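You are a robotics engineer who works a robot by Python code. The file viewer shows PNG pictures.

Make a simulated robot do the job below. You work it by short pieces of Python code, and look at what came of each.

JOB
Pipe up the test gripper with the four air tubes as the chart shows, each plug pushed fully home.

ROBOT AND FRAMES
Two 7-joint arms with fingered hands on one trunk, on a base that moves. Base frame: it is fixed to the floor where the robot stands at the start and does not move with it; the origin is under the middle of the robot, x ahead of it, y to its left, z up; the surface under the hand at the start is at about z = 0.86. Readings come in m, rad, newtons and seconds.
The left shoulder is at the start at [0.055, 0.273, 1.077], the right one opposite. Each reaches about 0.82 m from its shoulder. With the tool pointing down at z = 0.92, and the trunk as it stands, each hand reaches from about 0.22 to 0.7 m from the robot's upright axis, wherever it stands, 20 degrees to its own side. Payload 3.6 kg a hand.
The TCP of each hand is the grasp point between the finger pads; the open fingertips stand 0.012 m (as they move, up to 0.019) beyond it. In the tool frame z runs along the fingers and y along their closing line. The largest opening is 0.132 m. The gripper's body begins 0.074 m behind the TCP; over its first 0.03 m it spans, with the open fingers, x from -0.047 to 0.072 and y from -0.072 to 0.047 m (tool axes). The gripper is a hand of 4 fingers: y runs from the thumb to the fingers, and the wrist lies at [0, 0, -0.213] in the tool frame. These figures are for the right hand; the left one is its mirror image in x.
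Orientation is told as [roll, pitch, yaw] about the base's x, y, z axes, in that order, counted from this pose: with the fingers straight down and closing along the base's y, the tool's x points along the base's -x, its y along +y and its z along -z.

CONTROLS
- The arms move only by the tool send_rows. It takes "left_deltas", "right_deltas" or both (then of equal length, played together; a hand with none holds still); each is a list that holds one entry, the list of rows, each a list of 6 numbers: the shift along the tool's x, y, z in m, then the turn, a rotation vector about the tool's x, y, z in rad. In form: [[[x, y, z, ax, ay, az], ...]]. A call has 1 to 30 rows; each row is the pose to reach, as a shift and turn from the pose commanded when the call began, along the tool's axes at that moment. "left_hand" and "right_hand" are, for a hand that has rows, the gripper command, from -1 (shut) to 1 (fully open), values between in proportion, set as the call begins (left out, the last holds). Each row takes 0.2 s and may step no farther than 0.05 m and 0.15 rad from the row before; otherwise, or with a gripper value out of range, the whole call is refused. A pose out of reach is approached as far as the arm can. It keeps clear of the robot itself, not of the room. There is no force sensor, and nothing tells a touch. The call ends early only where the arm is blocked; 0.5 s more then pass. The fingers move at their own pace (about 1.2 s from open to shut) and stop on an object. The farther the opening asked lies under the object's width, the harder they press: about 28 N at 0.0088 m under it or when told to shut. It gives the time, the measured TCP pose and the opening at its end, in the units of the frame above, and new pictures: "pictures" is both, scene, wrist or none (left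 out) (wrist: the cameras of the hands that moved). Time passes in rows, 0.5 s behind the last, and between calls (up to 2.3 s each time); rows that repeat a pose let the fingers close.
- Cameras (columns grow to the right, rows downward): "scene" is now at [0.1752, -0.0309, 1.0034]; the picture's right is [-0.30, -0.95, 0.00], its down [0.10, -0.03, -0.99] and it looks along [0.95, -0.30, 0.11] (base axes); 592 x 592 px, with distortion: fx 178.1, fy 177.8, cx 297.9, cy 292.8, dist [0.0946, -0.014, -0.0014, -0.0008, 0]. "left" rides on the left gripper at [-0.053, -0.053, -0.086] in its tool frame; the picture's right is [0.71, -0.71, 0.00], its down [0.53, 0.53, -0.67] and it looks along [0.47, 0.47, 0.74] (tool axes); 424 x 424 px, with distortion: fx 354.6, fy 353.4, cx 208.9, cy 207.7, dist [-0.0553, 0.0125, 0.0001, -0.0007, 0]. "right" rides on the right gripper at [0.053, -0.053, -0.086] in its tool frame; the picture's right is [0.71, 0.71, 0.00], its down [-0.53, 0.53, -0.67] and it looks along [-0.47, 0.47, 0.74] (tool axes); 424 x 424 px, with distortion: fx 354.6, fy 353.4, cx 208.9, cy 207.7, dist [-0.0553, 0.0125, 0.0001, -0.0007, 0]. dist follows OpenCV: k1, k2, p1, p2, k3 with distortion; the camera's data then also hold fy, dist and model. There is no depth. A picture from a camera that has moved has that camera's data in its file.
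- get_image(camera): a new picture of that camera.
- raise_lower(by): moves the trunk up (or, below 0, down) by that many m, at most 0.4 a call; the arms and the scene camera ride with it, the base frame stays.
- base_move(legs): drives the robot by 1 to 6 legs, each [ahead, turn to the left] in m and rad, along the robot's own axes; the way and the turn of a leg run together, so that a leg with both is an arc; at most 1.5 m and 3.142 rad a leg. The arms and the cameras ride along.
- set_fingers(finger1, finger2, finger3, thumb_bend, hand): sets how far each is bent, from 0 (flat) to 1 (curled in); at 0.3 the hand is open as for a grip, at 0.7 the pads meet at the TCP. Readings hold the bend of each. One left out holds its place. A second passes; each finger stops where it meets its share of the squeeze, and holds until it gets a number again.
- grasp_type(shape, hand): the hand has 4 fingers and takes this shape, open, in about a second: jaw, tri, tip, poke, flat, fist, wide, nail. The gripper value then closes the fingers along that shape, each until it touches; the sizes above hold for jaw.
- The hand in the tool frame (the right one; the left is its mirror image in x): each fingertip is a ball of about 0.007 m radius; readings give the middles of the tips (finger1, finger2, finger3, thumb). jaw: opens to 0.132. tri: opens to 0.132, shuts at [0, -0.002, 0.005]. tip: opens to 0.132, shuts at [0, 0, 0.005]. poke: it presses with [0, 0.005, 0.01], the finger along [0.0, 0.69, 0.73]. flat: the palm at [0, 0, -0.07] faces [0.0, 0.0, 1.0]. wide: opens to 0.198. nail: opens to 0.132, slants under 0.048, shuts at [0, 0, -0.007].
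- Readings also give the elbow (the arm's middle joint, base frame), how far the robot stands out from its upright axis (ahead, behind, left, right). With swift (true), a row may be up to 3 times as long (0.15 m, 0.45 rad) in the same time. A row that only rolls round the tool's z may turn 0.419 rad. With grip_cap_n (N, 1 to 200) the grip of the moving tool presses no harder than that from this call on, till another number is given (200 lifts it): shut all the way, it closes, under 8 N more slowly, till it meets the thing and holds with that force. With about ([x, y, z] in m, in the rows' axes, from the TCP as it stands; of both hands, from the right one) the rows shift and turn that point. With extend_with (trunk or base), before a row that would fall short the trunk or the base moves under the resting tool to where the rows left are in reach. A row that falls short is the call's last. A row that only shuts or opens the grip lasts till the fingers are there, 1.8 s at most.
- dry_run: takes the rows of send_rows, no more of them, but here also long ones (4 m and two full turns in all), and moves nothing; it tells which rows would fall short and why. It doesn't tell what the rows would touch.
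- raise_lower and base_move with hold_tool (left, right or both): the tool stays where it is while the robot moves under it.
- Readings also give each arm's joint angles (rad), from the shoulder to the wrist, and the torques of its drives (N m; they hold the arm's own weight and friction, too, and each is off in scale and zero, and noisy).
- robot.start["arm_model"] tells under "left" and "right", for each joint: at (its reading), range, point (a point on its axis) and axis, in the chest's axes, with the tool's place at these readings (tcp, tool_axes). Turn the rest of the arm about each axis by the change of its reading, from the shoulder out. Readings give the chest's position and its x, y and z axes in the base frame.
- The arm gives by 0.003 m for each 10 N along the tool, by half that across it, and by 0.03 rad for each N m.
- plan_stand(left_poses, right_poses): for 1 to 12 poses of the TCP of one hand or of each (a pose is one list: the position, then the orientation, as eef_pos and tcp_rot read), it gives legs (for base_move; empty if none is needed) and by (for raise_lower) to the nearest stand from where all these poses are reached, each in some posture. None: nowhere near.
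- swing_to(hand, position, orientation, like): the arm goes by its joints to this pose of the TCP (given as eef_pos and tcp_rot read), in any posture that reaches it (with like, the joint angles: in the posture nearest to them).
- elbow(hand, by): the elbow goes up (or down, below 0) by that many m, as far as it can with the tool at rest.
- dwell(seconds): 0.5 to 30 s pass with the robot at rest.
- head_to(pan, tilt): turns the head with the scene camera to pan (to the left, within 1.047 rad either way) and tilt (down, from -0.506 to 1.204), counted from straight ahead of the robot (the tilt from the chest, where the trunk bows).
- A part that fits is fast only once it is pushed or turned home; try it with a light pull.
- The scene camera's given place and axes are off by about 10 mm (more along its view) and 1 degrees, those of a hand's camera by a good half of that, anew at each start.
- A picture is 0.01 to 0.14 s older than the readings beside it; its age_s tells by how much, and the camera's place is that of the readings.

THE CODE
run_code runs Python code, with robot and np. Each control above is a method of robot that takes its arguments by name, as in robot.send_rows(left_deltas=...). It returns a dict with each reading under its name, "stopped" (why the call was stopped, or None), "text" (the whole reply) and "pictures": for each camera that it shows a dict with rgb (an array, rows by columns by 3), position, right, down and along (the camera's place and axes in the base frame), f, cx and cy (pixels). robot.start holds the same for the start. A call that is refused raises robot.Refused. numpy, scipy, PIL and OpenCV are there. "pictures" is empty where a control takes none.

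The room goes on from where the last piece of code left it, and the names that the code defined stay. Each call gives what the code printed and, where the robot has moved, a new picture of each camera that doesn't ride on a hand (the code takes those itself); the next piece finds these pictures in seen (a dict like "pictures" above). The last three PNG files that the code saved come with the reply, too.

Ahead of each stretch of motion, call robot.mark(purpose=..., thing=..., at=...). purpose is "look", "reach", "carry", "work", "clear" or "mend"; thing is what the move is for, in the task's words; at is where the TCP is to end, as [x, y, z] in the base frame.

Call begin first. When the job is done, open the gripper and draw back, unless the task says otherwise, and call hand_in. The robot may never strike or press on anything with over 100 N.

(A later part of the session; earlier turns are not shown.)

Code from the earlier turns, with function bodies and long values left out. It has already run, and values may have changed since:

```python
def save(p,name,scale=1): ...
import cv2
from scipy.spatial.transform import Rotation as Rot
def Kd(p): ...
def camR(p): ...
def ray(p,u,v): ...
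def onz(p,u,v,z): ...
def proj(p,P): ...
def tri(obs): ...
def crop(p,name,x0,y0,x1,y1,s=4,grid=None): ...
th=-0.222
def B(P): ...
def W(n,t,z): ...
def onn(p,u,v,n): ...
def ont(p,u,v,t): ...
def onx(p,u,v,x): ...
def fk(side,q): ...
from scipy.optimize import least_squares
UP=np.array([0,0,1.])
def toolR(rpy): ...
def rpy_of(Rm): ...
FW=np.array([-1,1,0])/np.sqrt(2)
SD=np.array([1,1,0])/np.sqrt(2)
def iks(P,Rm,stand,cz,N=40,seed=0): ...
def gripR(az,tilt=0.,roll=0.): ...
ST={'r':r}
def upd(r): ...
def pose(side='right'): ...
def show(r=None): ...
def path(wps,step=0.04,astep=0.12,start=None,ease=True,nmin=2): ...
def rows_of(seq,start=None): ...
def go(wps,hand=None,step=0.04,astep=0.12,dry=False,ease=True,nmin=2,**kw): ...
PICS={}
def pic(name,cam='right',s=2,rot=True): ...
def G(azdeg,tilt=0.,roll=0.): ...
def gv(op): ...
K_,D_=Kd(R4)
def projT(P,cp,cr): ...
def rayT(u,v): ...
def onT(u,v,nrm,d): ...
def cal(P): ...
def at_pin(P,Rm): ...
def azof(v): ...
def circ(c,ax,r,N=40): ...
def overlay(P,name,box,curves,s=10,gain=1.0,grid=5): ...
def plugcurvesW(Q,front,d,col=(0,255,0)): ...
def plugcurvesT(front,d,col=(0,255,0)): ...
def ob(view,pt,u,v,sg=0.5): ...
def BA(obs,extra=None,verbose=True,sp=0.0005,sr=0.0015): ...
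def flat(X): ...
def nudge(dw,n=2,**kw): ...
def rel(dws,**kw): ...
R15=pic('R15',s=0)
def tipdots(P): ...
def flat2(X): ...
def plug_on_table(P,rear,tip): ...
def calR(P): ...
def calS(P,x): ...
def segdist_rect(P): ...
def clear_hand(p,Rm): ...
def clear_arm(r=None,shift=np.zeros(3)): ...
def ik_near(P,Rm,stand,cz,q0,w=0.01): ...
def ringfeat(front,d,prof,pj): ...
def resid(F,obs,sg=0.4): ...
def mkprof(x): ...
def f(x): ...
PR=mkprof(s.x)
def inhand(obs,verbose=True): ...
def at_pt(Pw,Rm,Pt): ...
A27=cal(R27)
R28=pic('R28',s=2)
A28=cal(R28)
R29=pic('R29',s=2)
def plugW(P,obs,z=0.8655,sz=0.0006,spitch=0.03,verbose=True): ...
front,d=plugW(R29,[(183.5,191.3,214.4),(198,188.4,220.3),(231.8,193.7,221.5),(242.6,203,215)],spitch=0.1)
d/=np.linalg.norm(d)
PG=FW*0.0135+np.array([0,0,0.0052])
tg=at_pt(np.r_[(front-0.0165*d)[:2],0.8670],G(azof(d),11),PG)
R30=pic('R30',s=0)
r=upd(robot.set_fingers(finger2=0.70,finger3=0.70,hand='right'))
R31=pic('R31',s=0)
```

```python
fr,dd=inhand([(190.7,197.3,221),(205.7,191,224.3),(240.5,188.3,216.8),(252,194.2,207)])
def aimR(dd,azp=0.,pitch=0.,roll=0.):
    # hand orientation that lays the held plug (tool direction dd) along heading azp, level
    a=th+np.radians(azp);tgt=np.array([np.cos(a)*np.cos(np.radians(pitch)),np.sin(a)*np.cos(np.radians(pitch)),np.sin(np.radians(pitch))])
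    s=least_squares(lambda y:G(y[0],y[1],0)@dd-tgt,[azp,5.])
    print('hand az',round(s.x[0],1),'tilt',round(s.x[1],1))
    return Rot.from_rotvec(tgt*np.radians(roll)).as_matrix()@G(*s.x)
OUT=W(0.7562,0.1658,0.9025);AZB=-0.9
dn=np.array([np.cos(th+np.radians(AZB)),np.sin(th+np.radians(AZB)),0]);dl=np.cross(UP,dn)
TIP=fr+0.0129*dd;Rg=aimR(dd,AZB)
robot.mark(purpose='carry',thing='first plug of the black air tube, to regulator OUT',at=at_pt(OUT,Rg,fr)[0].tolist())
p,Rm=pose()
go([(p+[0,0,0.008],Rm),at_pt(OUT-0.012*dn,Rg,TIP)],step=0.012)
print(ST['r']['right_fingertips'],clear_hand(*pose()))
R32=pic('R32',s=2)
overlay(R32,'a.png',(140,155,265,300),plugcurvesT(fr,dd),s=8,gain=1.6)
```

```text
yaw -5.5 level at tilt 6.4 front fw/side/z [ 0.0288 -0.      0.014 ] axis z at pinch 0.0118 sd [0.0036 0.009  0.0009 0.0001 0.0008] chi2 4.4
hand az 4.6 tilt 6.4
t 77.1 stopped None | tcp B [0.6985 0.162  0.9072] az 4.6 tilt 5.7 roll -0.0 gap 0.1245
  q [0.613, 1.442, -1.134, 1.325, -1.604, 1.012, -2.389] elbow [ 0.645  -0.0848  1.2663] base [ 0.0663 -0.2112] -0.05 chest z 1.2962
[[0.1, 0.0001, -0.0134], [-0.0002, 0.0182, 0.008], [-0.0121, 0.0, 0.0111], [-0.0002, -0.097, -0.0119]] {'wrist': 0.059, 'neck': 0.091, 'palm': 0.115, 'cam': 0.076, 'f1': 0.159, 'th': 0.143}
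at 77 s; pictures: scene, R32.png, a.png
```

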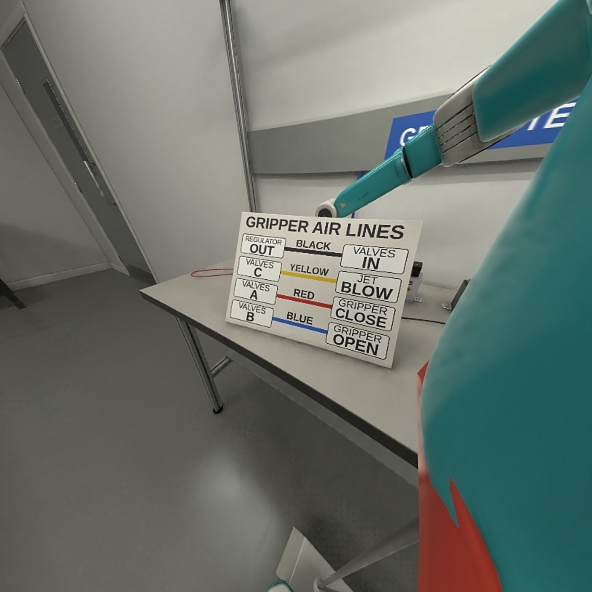

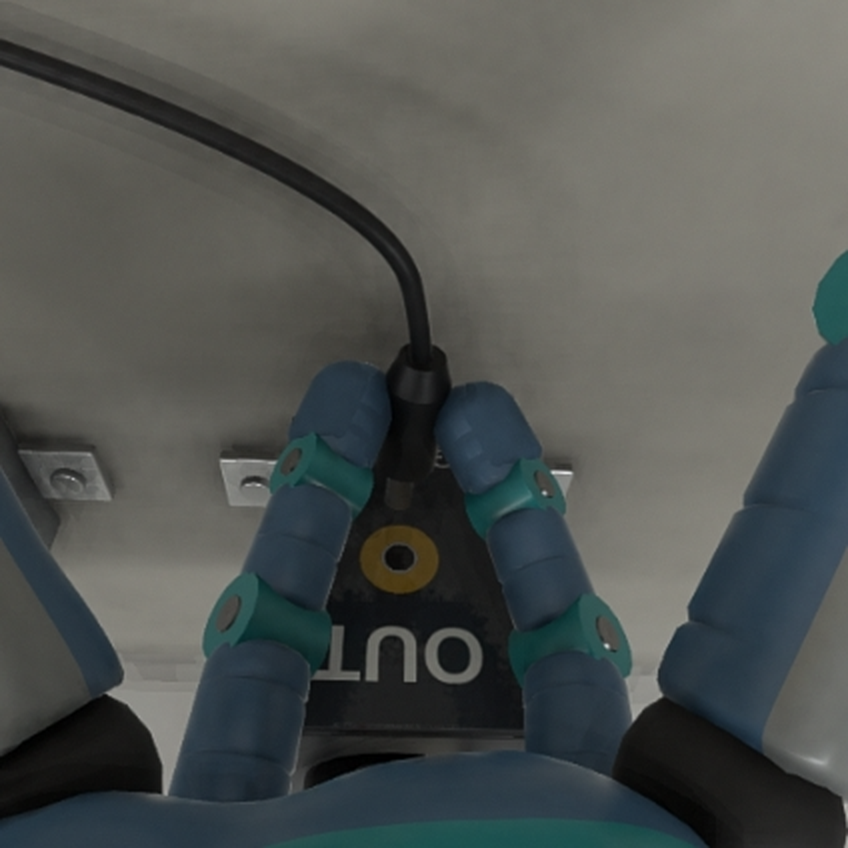

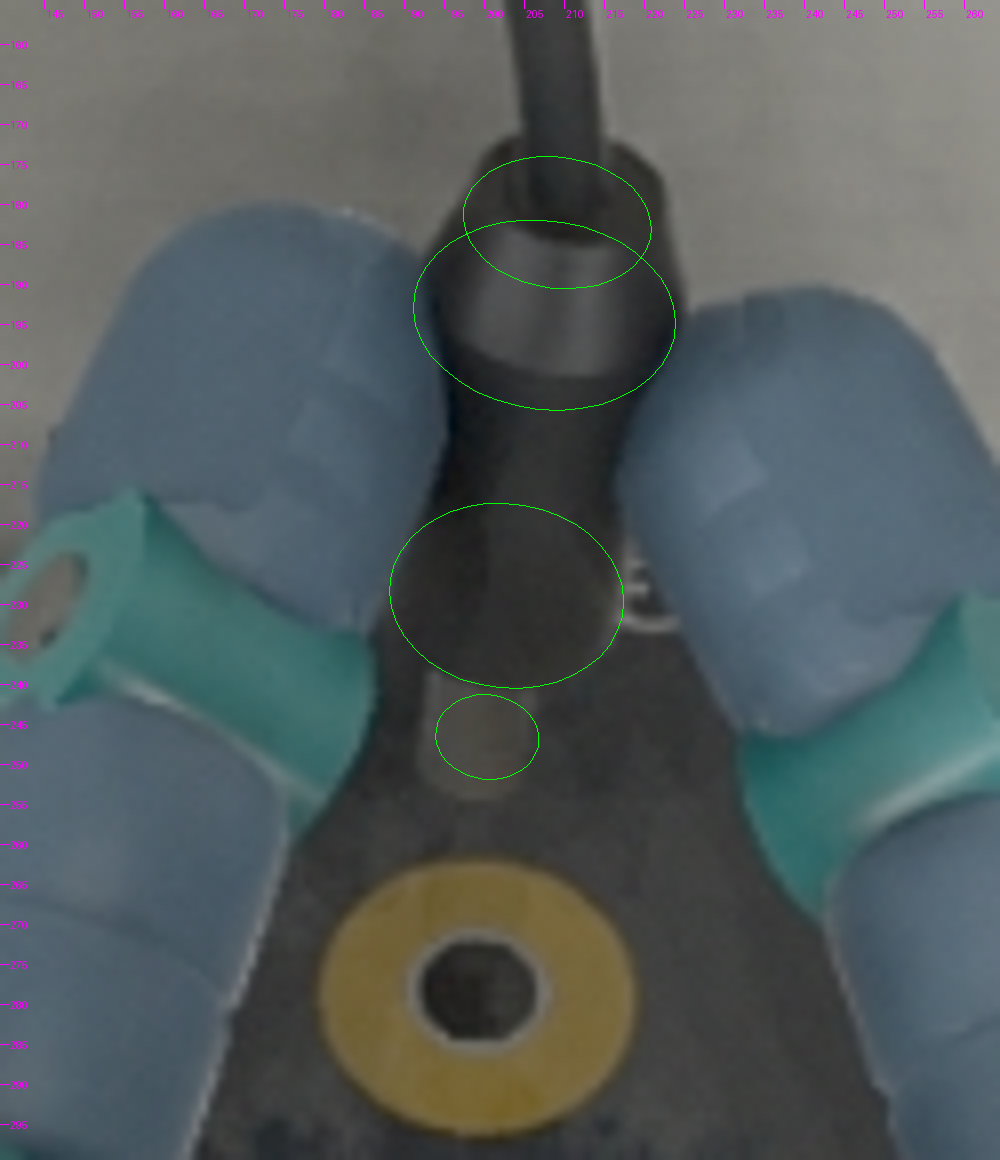

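```python
from scipy.ndimage import map_coordinates,gaussian_filter
def ringpts(P,u0,v0,rmin=6,rmax=32):
    im=np.asarray(P['rgb']).astype(float);Y=gaussian_filter((im[...,0]-im[...,2])/(im.sum(2)/3+25),0.6)
    pts=[]
    for a in np.linspace(0,2*np.pi,72,endpoint=False):
        rr=np.arange(rmin,rmax,0.1);uu=u0+rr*np.cos(a);vv=v0+rr*np.sin(a)
        y=map_coordinates(Y,[vv,uu],order=1);k=np.argmax(y)
        if y[k]<0.45: continue
        top=np.median(y[y>0.8*y[k]]);j=k
        while j<len(y)-26 and y[j]>0.5*top: j+=1
        if j>=len(y)-26: continue
        bg=y[j+25]
        if bg<-0.08: continue   # a finger covers the rim here
        lv=(top+bg)/2;j=k
        while j<len(y)-1 and y[j]>lv: j+=1
        pts.append((uu[j],vv[j]))
    return np.array(pts)
def ringres(Q,pts,C,nrm,rad):
    o=np.array(Q['position']);x=cv2.undistortPointsIter(pts[:,None,:].astype(float),K_,D_,None,None,(3,100,1e-9))[:,0]
    r=np.c_[x,np.ones(len(x))]@camR(Q).T;X=o+r*(((C-o)@nrm)/(r@nrm))[:,None]
    return np.linalg.norm(X-C,axis=1)-rad
views=[('R27',351,271.8),('R28',204.8,328.3),('R29',206,328.5),('R32',199.3,278.3)]
RP={k:ringpts(PICS[k],u,v) for k,u,v in views};print({k:len(v) for k,v in RP.items()})
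def f(x):
    res=[]
    for i,(k,_,_) in enumerate(views):
        dp=x[4+3*i:7+3*i];res+=[ringres(cal(PICS[k]),RP[k],x[:3]+dp,dn,x[3])/0.00025,dp/0.0006]
    return np.concatenate(res)
s=least_squares(f,np.r_[OUT,0.009,np.zeros(12)],x_scale=0.001,loss='soft_l1');print(B(s.x[:3]),s.x[3],[B(v) for v in s.x[4:].reshape(-1,3)],np.sqrt(np.diag(np.linalg.inv(s.jac.T@s.jac)))[:4])
RR=s.x[3];A32=cal(R32);C32=s.x[:3]+s.x[13:16]
Q=dict(R32);Q['rgb']=np.clip(np.asarray(R32['rgb']).astype(float)*2.2,0,255)
overlay(Q,'a.png',(170,160,235,300),[(proj(A32,circ(C32,dn,r_)),(0,255,0)) for r_ in (RR,0.0033)],s=8,gain=1.0)
print('PIP',onT(114,306,[0,1,0],-0.009),onT(304,316,[1,0,0],0.009),'DIP',onT(146,230.5,[0,1,0],-0.008),onT(272,242,[1,0,0],0.008))
```

```text
{'R27': 48, 'R28': 72, 'R29': 72, 'R32': 72}
[0.7562 0.1656 0.9025] 0.009211700485810385 [array([-0.001 , -0.0014,  0.0002]), array([ 0.0004,  0.0006, -0.0002]), array([ 0.0003,  0.001 , -0.0002]), array([-0.0002, -0.0005,  0.0001])] [0.0022 0.0006 0.001  0.0001]
PIP [-0.0264 -0.009  -0.0332] [ 0.009   0.034  -0.0337] DIP [-0.0178 -0.008  -0.0082] [ 0.008   0.0254 -0.0087]
at 77 s; pictures: a.png
```

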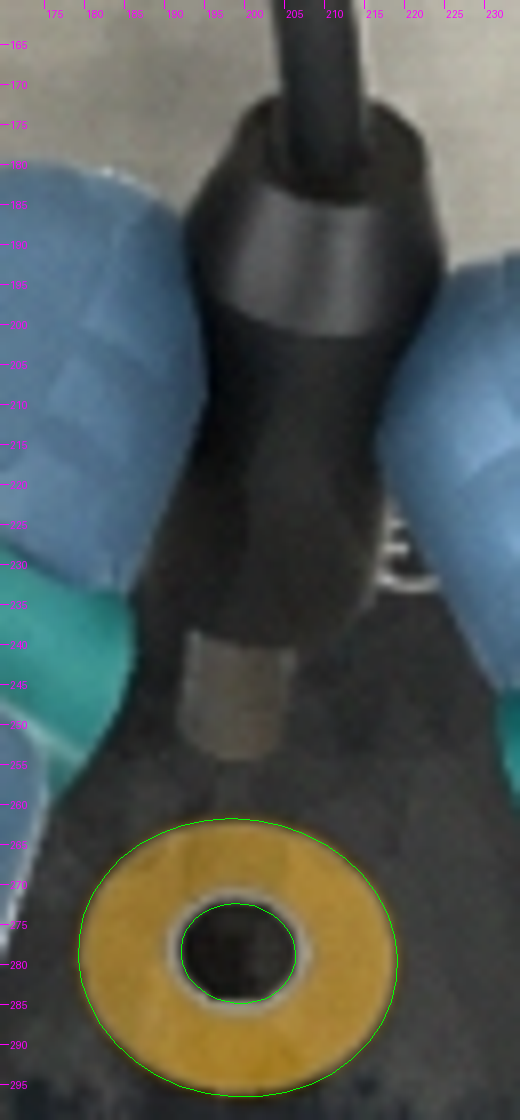

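```python
ZPIN=(0.012,0.0015)
fr,dd=inhand([(184.7,199,222.5),(201.5,192.5,225),(240.3,None,216.8),(254.3,191.6,204.8)])
TIP=fr+0.0129*dd
def relmove(Q,tgts,n_each=2,**kw):
    # targets are in the frame in which picture Q was measured; rows are taken from Q's own pose estimate
    st=(Q['pa'],Q['Ra']);seq=path(tgts,start=st,ease=False,nmin=n_each,**{k:kw.pop(k) for k in ('step','astep') if k in kw})
    r=upd(robot.send_rows(right_deltas=[rows_of(seq,st)],**kw));show();return r
tipW=A32['pa']+A32['Ra']@TIP;e=C32-tipW;print('port - tip: fwd,left,up',e@dn,e@dl,e[2])
Rg=aimR(dd,AZB,pitch=1.0)
relmove(A32,[at_pt(C32-0.0035*dn+[0,0,0.0003],Rg,TIP)],3)
R33=pic('R33',s=0)
def look_port(P,name='a.png',gain=2.0,box=(165,160,240,300),curves=[]):
    Q=dict(P);Q['rgb']=np.clip(np.asarray(P['rgb']).astype(float)*gain,0,255);overlay(Q,name,box,curves,s=8)
look_port(R33);look_port(R33,'b.png',curves=plugcurvesT(fr,dd))
```

```text
yaw -7.6 level at tilt 1.3 front fw/side/z [ 0.0273 -0.0004  0.0123] axis z at pinch 0.0119 sd [0.0037 0.0099 0.0008 0.0001 0.0008] chi2 2.8
port - tip: fwd,left,up 0.016719070874615202 0.001771561528038856 0.004602925419403658
hand az 6.7 tilt 2.3
t 78.1 stopped None | tcp B [0.7123 0.1633 0.9143] az 6.9 tilt 2.0 roll -0.0 gap 0.1245
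  q [0.604, 1.436, -1.1, 1.222, -1.482, 1.045, -2.585] elbow [ 0.6451 -0.0842  1.2701] base [ 0.0663 -0.2112] -0.05 chest z 1.2962
at 78 s; pictures: scene, a.png, b.png
```

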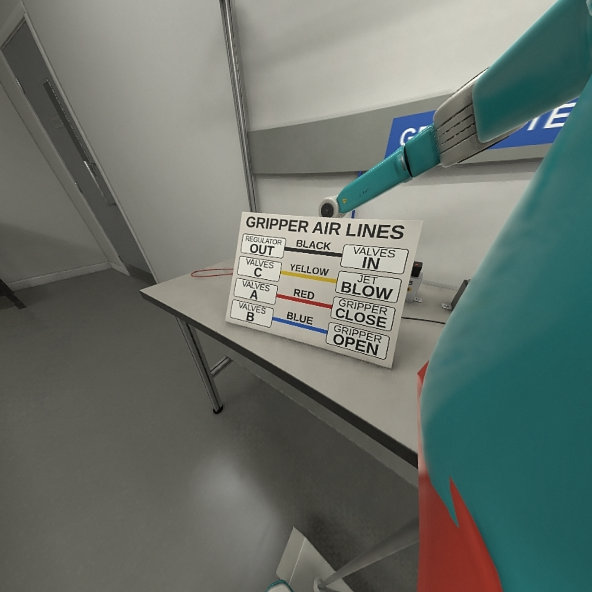

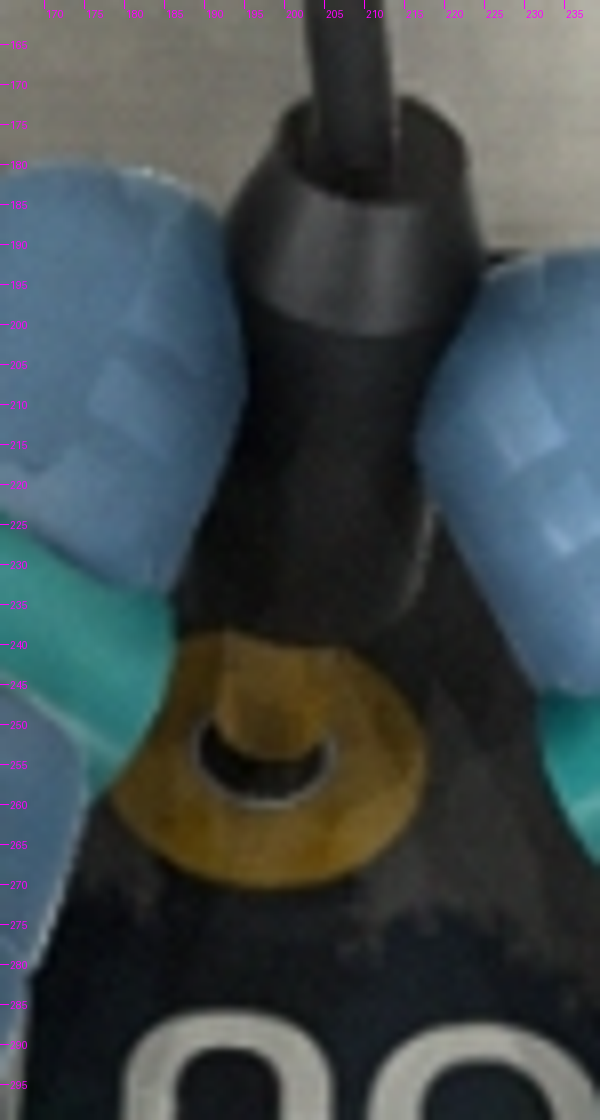

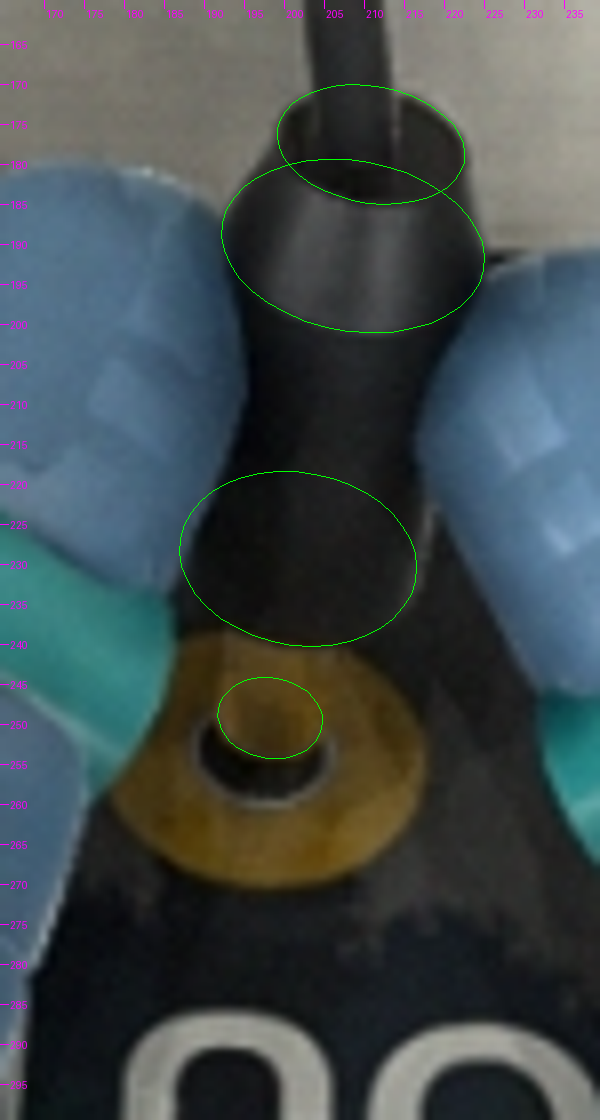

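```python
robot.mark(purpose='work',thing='black plug into regulator OUT',at=at_pt(OUT,Rg,fr)[0].tolist())
rel([dn*s_ for s_ in (0.003,0.006,0.009)])
print(ST['r']['right_fingertips'],ST['r']['right_joint torques'])
R34=pic('R34',s=0);print(B(cal(R33)['pa']),B(cal(R34)['pa']))
look_port(R34);look_port(R34,'b.png',curves=plugcurvesT(fr,dd))
```

```text
t 78.9 stopped None | tcp B [0.7176 0.163  0.9134] az 6.9 tilt 1.8 roll 0.0 gap 0.1245
  q [0.604, 1.426, -1.096, 1.185, -1.466, 1.049, -2.62] elbow [ 0.6408 -0.0878  1.2618] base [ 0.0663 -0.2112] -0.05 chest z 1.2965
[[0.1, 0.0001, -0.0134], [0.0001, 0.0163, 0.0092], [-0.0104, 0.0001, 0.0097], [-0.0002, -0.097, -0.0119]] [7.82, 15.8, 4.4, -3.5, -1.06, -0.14, 0.01]
[0.7121 0.1634 0.9138] [0.7177 0.1632 0.9132]
at 79 s; pictures: scene, a.png, b.png
```

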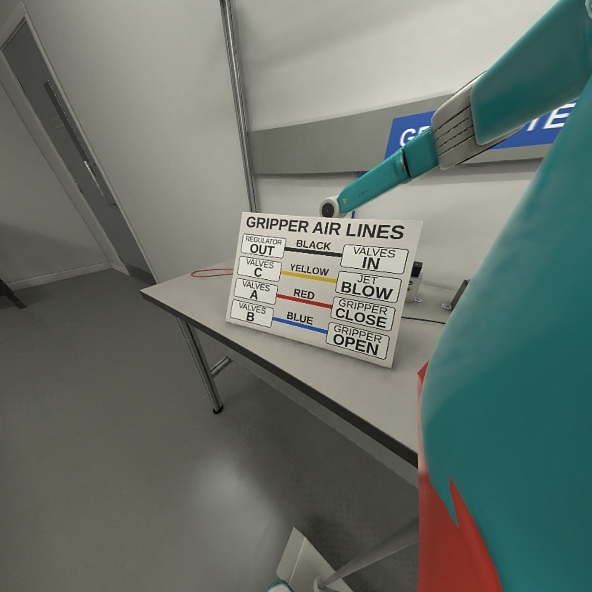

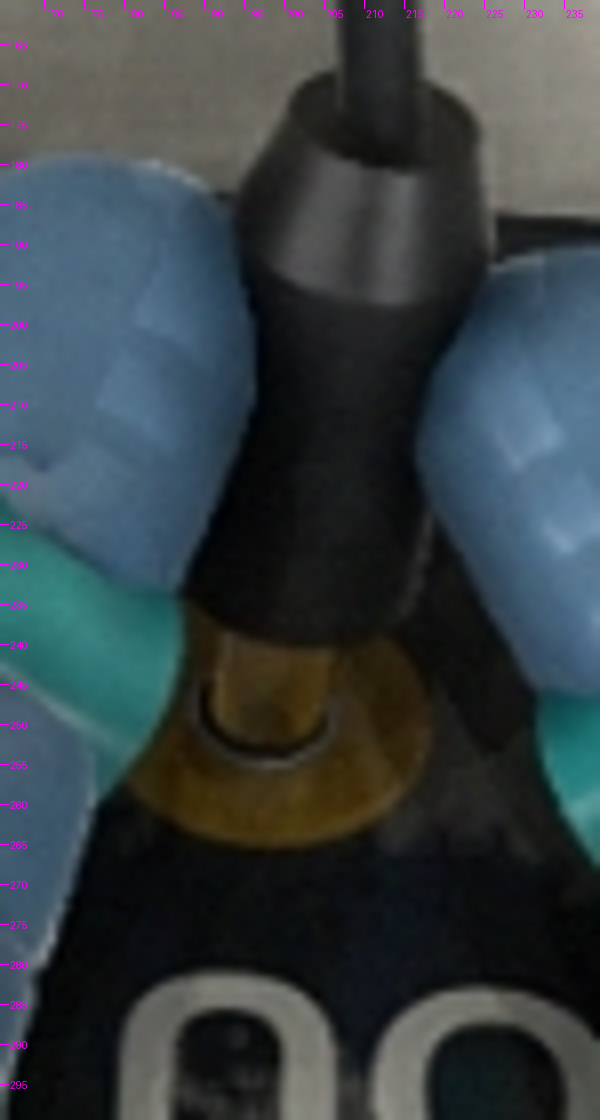

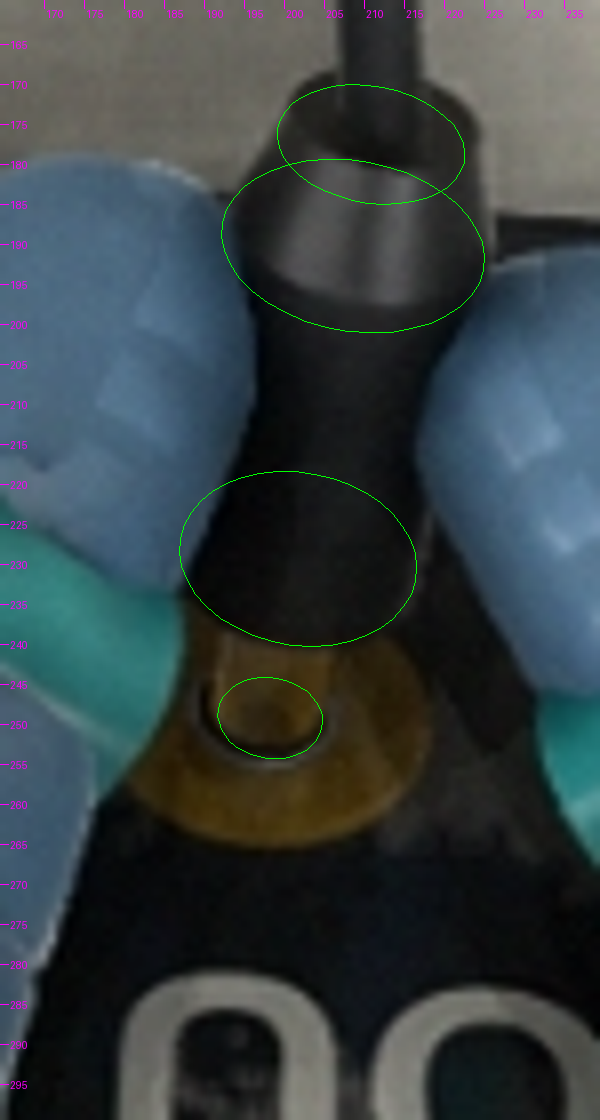

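```python
def port_in(P,u,v,C0,nrm,sr=0.0007):
    Q=cal(P);pts=ringpts(P,u,v,rmin=9);
    s=least_squares(lambda x:np.r_[ringres(Q,pts,x,nrm,RR)/0.00025,(x-C0)/sr],C0,x_scale=0.001,loss='cauchy');return s.x,len(pts)
def plug_rel(P,obs,C,nrm):
    # plug pose in the port's frame, its axis held through the hole's centre (soft)
    Q=cal(P);lf=np.cross(UP,nrm)
    def un(y):
        dd=(nrm*np.cos(y[3])+lf*np.sin(y[3]))*np.cos(y[4])+UP*np.sin(y[4]);return C+lf*y[1]+UP*y[2]-dd*y[0],dd
    def f(y):
        F,dd=un(y);return np.r_[resid(ringfeat(F,dd,PR[:3],lambda X:proj(Q,X)),obs),y[1]/0.0003,y[2]/0.0003]
    s=least_squares(f,[0.008,0,0,0,0],x_scale=[.001,.001,.001,.03,.03]);y=s.x;sd=np.sqrt(np.diag(np.linalg.inv(s.jac.T@s.jac)))
    print('gap mm',round(y[0]*1e3,1),'+-',round(sd[0]*1e3,1),'off left/up mm',(y[1:3]*1e3).round(2),'yaw(left)',round(np.degrees(y[3]),1),'pitch(up)',round(np.degrees(y[4]),1),'chi2',round(2*s.cost,1))
    return un(y)
C34,n_=port_in(R34,197.7,248.7,C32,dn);print(B(C34),n_,proj(cal(R34),C34))
F,dW=plug_rel(R34,[(180.3,200.2,224.5),(197.8,194,226),(240.2,None,None)],C34,dn)
A34=cal(R34);print('in tool',[(A34['Ra'].T@(F-A34['pa']))@v for v in (FW,SD,UP)])
look_port(R34,'b.png',curves=plugcurvesW(A34,F,dW)+[(proj(A34,circ(C34,dn,r_)),(255,0,255)) for r_ in (RR,0.0033)])
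```

```text
[0.7566 0.1652 0.9027] 29 [[196.8497 248.3961]]
gap mm 11.1 +- 0.6 off left/up mm [0.18 0.19] yaw(left) -1.8 pitch(up) 6.0 chi2 11.6
in tool [np.float64(0.027658270834945032), np.float64(-0.0006911283072718458), np.float64(0.012340734980141188)]
at 79 s; pictures: b.png
```

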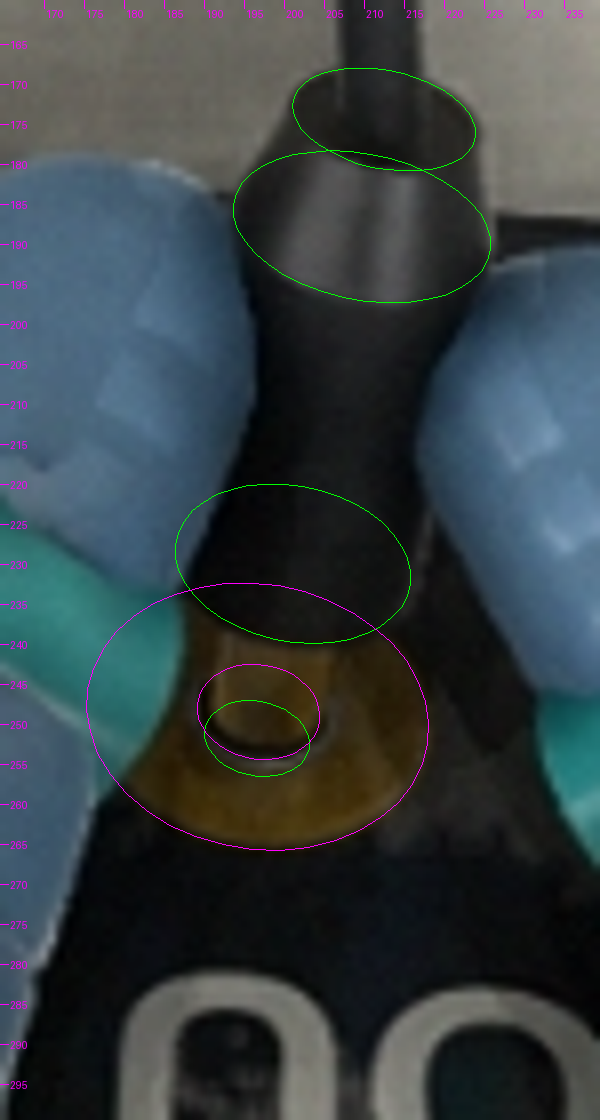

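```python
cor=UP*0.0027-dl*0.0007
rel([cor*0.6,cor+0.001*dn,cor+0.004*dn])
print(ST['r']['right_fingertips'],ST['r']['right_joint torques'])
R35=pic('R35',s=0);print(B(cal(R35)['pa']))
look_port(R35)
```

```text
t 79.8 stopped None | tcp B [0.7208 0.1649 0.9163] az 7.1 tilt 1.7 roll 0.2 gap 0.1245
  q [0.606, 1.428, -1.091, 1.173, -1.456, 1.056, -2.637] elbow [ 0.6437 -0.0836  1.2657] base [ 0.0663 -0.2112] -0.05 chest z 1.2965
[[0.1, 0.0001, -0.0134], [0.0004, 0.018, 0.009], [-0.0086, 0.0001, 0.0101], [-0.0002, -0.097, -0.0119]] [7.4, 17.34, 4.14, -4.18, -1.56, -0.2, 0.01]
[0.7203 0.1647 0.9166]
at 80 s; pictures: scene, a.png
```

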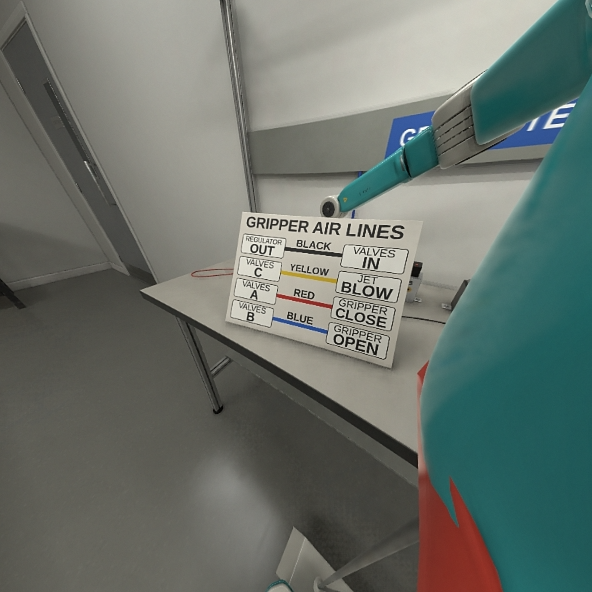

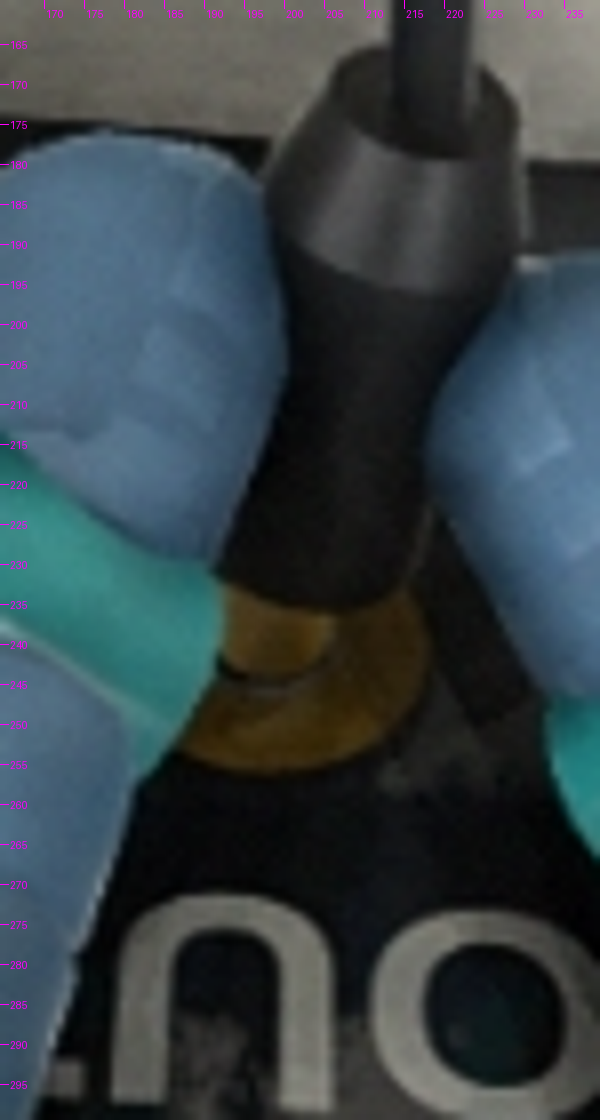

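```python
def port_uv(P,u,v,C0,nrm):
    o,r=ray(cal(P),u,v);return o+r*((C0-o)@r)
C35,n_=port_in(R35,197.7,239,C32,dn);print(B(C35),n_,proj(cal(R35),C35))
C35=port_uv(R35,197.6,239.2,C32,dn)
F,dW=plug_rel(R35,[(179.5,205.5,229.3),(196,197.7,230),(236,None,None)],C35,dn)
A35=cal(R35);print('in tool',[(A35['Ra'].T@(F-A35['pa']))@v for v in (FW,SD,UP)])
look_port(R35,'b.png',curves=plugcurvesW(A35,F,dW)+[(proj(A35,circ(C35,dn,r_)),(255,0,255)) for r_ in (RR,0.0033)])
save(R35,'c.png',2)
```

```text
[0.7564 0.1661 0.9033] 18 [[195.9809 239.4124]]
gap mm 9.1 +- 0.5 off left/up mm [0.17 0.24] yaw(left) -4.5 pitch(up) 2.0 chi2 6.9
in tool [np.float64(0.02683517334288131), np.float64(-0.00023984059647706152), np.float64(0.014322986133502011)]
at 80 s; pictures: b.png, c.png
```

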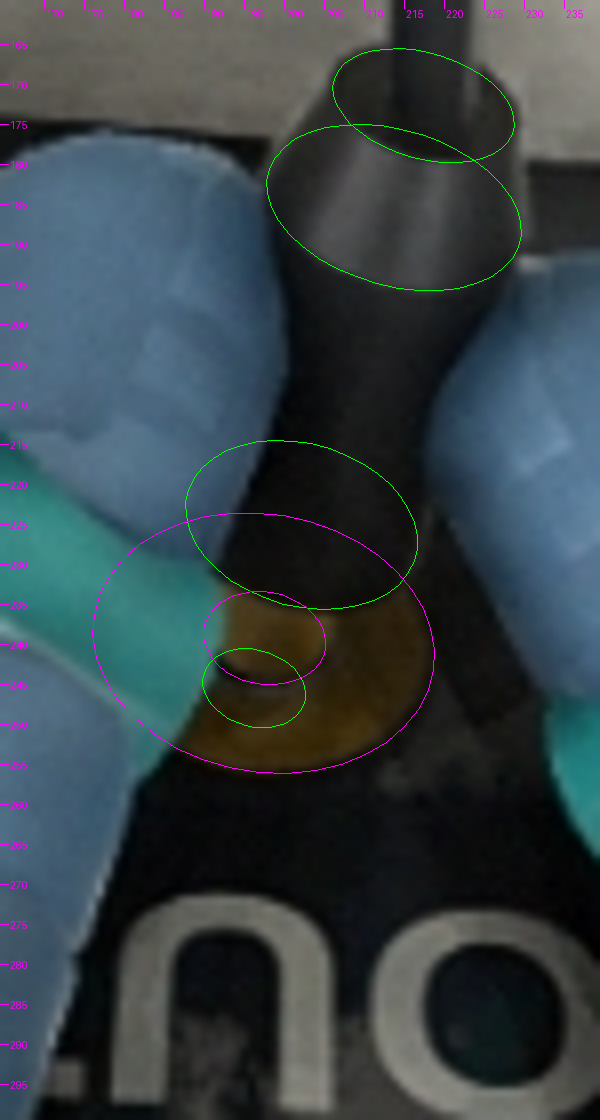

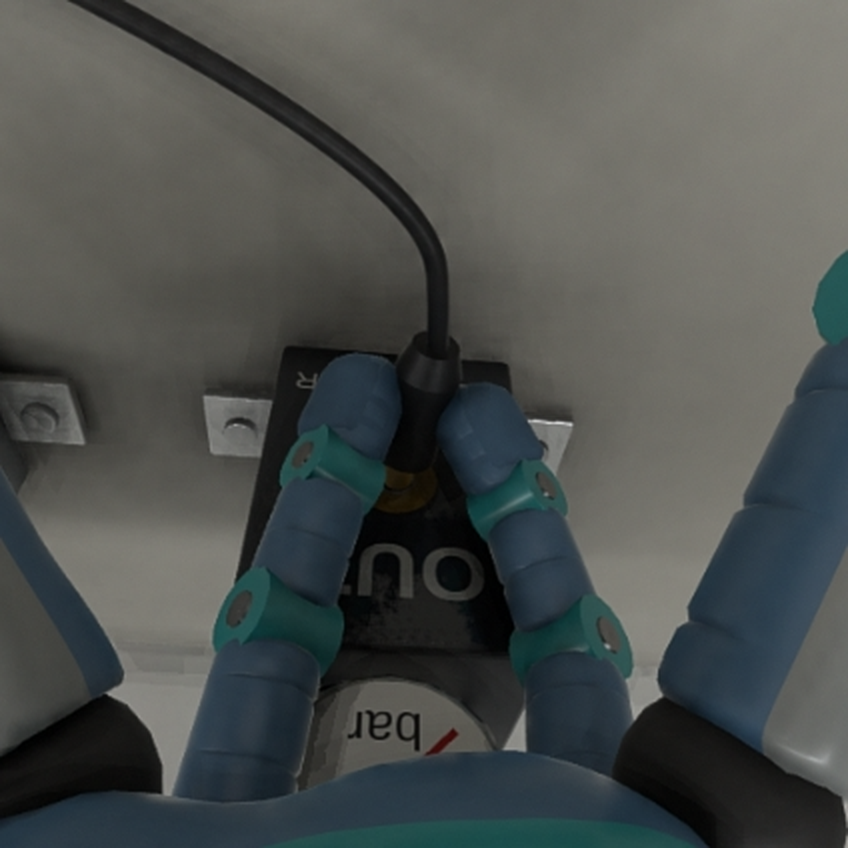

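```python
cor=-dl*0.0025
rel([cor*0.7,cor+0.002*dn,cor+0.005*dn])
print(ST['r']['right_fingertips'],ST['r']['right_joint torques'])
R36=pic('R36',s=0);print(B(cal(R36)['pa']))
look_port(R36,box=(165,150,245,290))
```

```text
t 80.9 stopped None | tcp B [0.7229 0.1619 0.917 ] az 7.0 tilt 1.9 roll 0.2 gap 0.1245
  q [0.599, 1.433, -1.089, 1.173, -1.452, 1.051, -2.642] elbow [ 0.6429 -0.0845  1.2674] base [ 0.0663 -0.2112] -0.05 chest z 1.2966
[[0.1, 0.0001, -0.0134], [0.0004, 0.018, 0.009], [-0.0099, -0.0005, 0.01], [-0.0002, -0.097, -0.0119]] [5.86, 19.83, 3.45, -5.44, -2.34, -0.24, 0.02]
[0.7222 0.1623 0.9173]
at 81 s; pictures: scene, a.png
```

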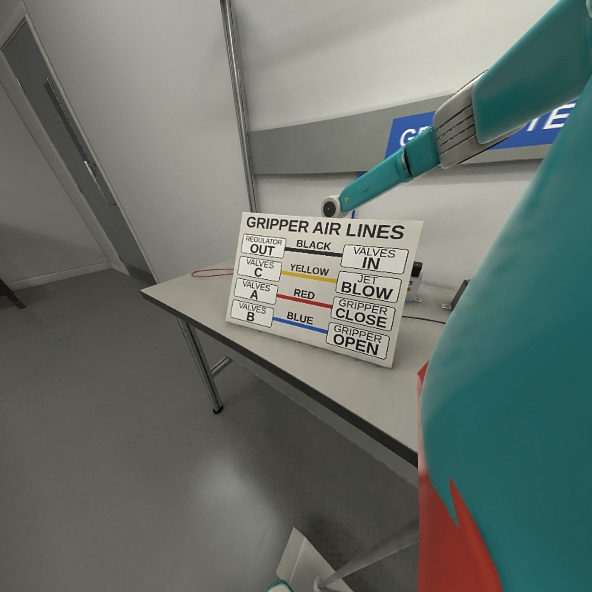

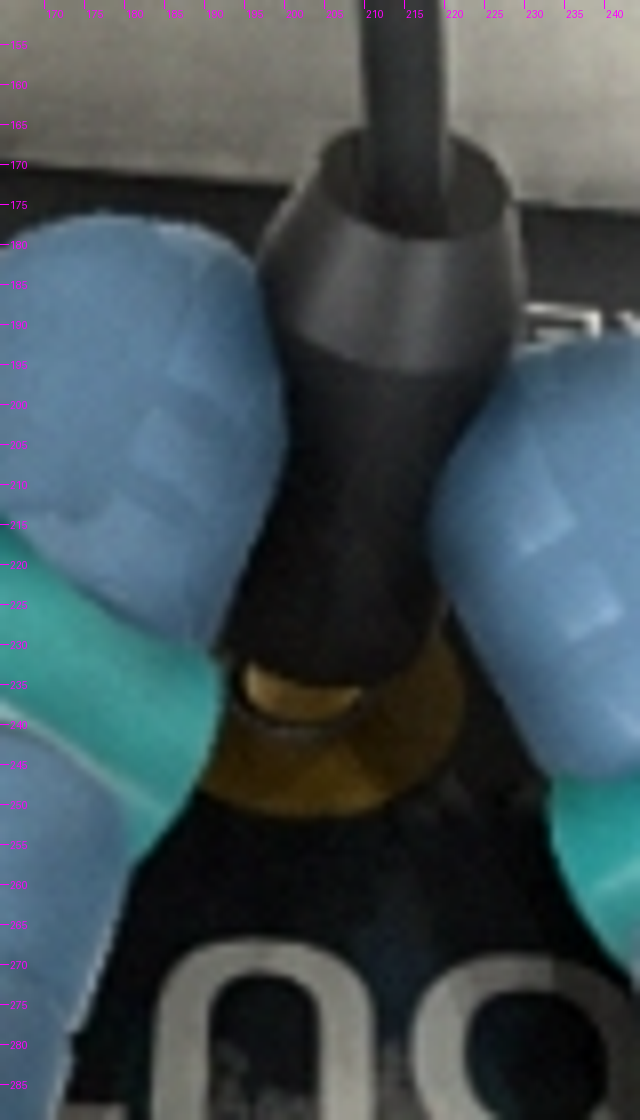

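```python
C36=port_uv(R36,201.6,234.8,C32,dn)
F,dW=plug_rel(R36,[(179.3,204.3,228.3),(196,196.5,229.8),(235.3,None,None)],C36,dn)
cor=-dl*0.0008
rel([cor+0.0025*dn,cor+0.005*dn,cor+0.007*dn])
print(ST['r']['right_fingertips'],ST['r']['right_joint torques'])
R37=pic('R37',s=2);print(B(cal(R37)['pa']))
look_port(R37,box=(165,150,245,290))
```

```text
gap mm 7.0 +- 0.5 off left/up mm [0.07 0.31] yaw(left) -1.6 pitch(up) 0.9 chi2 11.7
t 81.9 stopped None | tcp B [0.7242 0.1624 0.9158] az 7.3 tilt 2.1 roll 0.4 gap 0.1245
  q [0.597, 1.431, -1.089, 1.168, -1.454, 1.045, -2.653] elbow [ 0.644  -0.0847  1.2658] base [ 0.0663 -0.2112] -0.05 chest z 1.2969
[[0.1, 0.0001, -0.0134], [0.0004, 0.018, 0.009], [-0.0089, 0.0004, 0.0099], [-0.0002, -0.097, -0.0119]] [5.98, 24.02, 2.56, -9.32, -3.87, -0.74, 0.13]
[0.7236 0.1621 0.9159]
at 82 s; pictures: scene, R37.png, a.png
```

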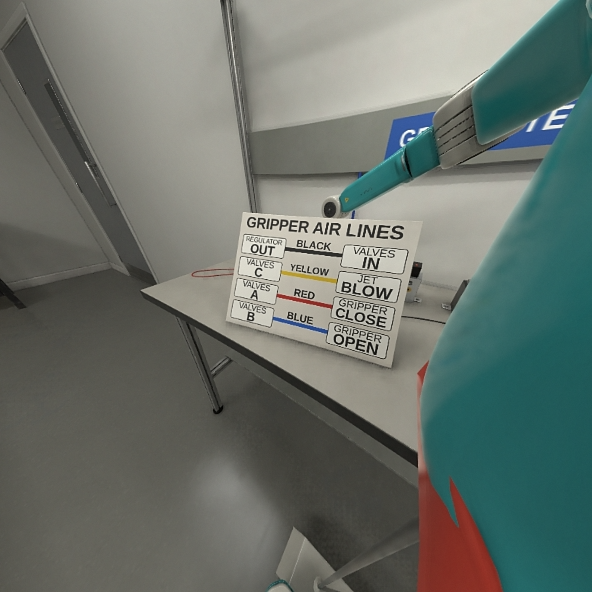

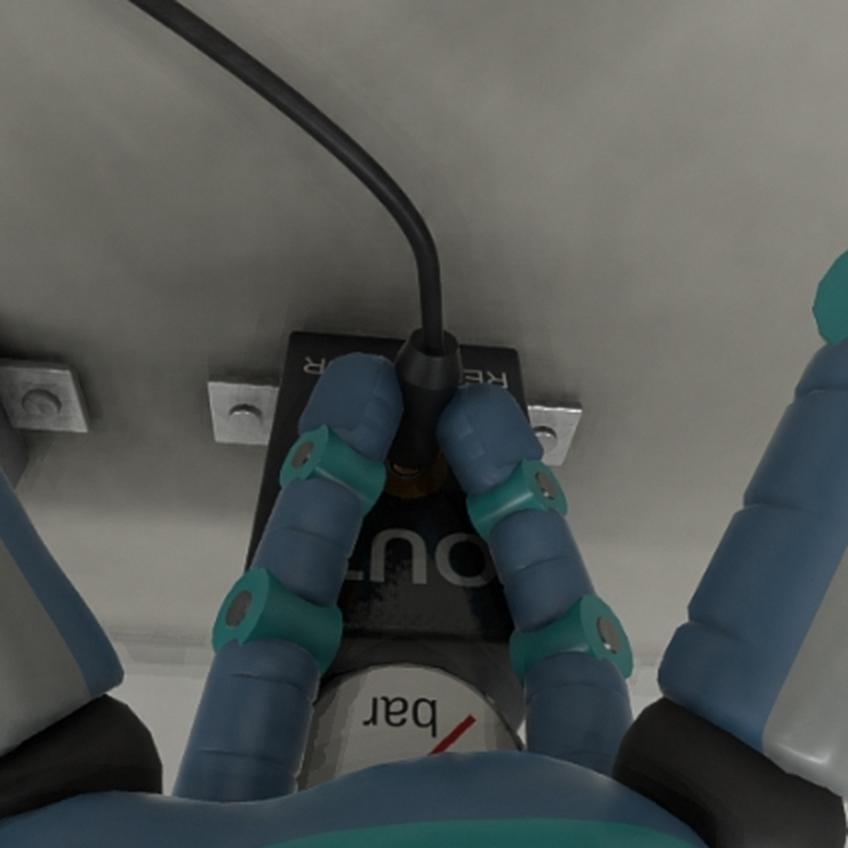

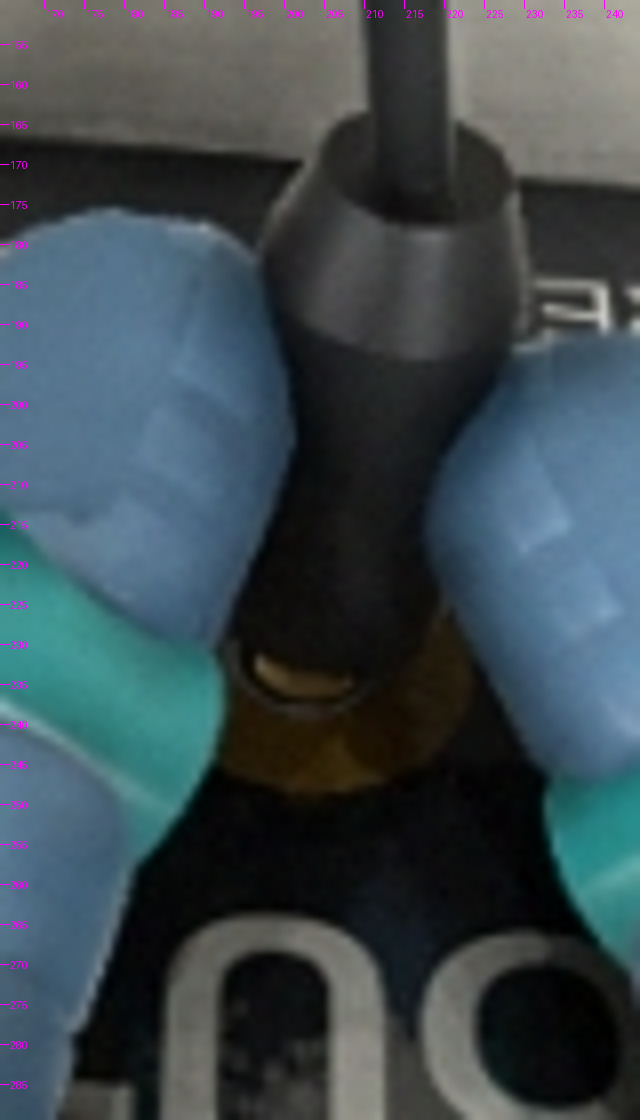

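```python
C37=port_uv(R37,202.4,231.8,C32,dn)
F,dW=plug_rel(R37,[(177.6,204.5,228.5),(194.3,196.7,230),(233.6,None,None)],C37,dn)
rel([-dn*0.006,-dn*0.0125])
print(ST['r']['right_fingertips'],ST['r']['right_joint torques'])
R38=pic('R38',s=0)
r=upd(robot.set_fingers(finger2=0.60,finger3=0.60,hand='right'));print(r['right_fingertips'],r['right_bend'],r['right_joint torques']);show()
R39=pic('R39',s=2);print(B(cal(R39)['pa']))
look_port(R38,'b.png',box=(165,150,245,290));look_port(R39,box=(165,150,245,290))
```

```text
gap mm 6.1 +- 0.5 off left/up mm [0.02 0.22] yaw(left) -1.2 pitch(up) 0.4 chi2 6.4
t 82.8 stopped None | tcp B [0.7225 0.161  0.9168] az 6.9 tilt 2.0 roll 0.3 gap 0.1245
  q [0.597, 1.44, -1.091, 1.189, -1.463, 1.047, -2.628] elbow [ 0.6431 -0.0896  1.2688] base [ 0.0663 -0.2112] -0.05 chest z 1.2965
[[0.1, 0.0001, -0.0134], [0.0004, 0.018, 0.009], [-0.0101, -0.0001, 0.0108], [-0.0002, -0.097, -0.0119]] [6.32, 15.12, 3.76, -2.17, -0.87, 0.27, 0.13]
[[0.1, 0.0001, -0.0134], [-0.0001, 0.0222, 0.0079], [-0.0195, -0.0002, 0.009], [-0.0002, -0.097, -0.0119]] [0.0, 0.6, 0.61, 0.0] [6.53, 18.67, 3.03, -5.57, -2.26, -0.03, -0.24]
t 84.1 stopped None | tcp B [0.718  0.1618 0.9166] az 6.7 tilt 2.3 roll -0.1 gap 0.1245
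  q [0.599, 1.44, -1.094, 1.206, -1.475, 1.045, -2.601] elbow [ 0.6444 -0.0851  1.2647] base [ 0.0663 -0.2112] -0.05 chest z 1.2966
[0.7178 0.1614 0.9174]
at 84 s; pictures: scene, R39.png, b.png, a.png
```

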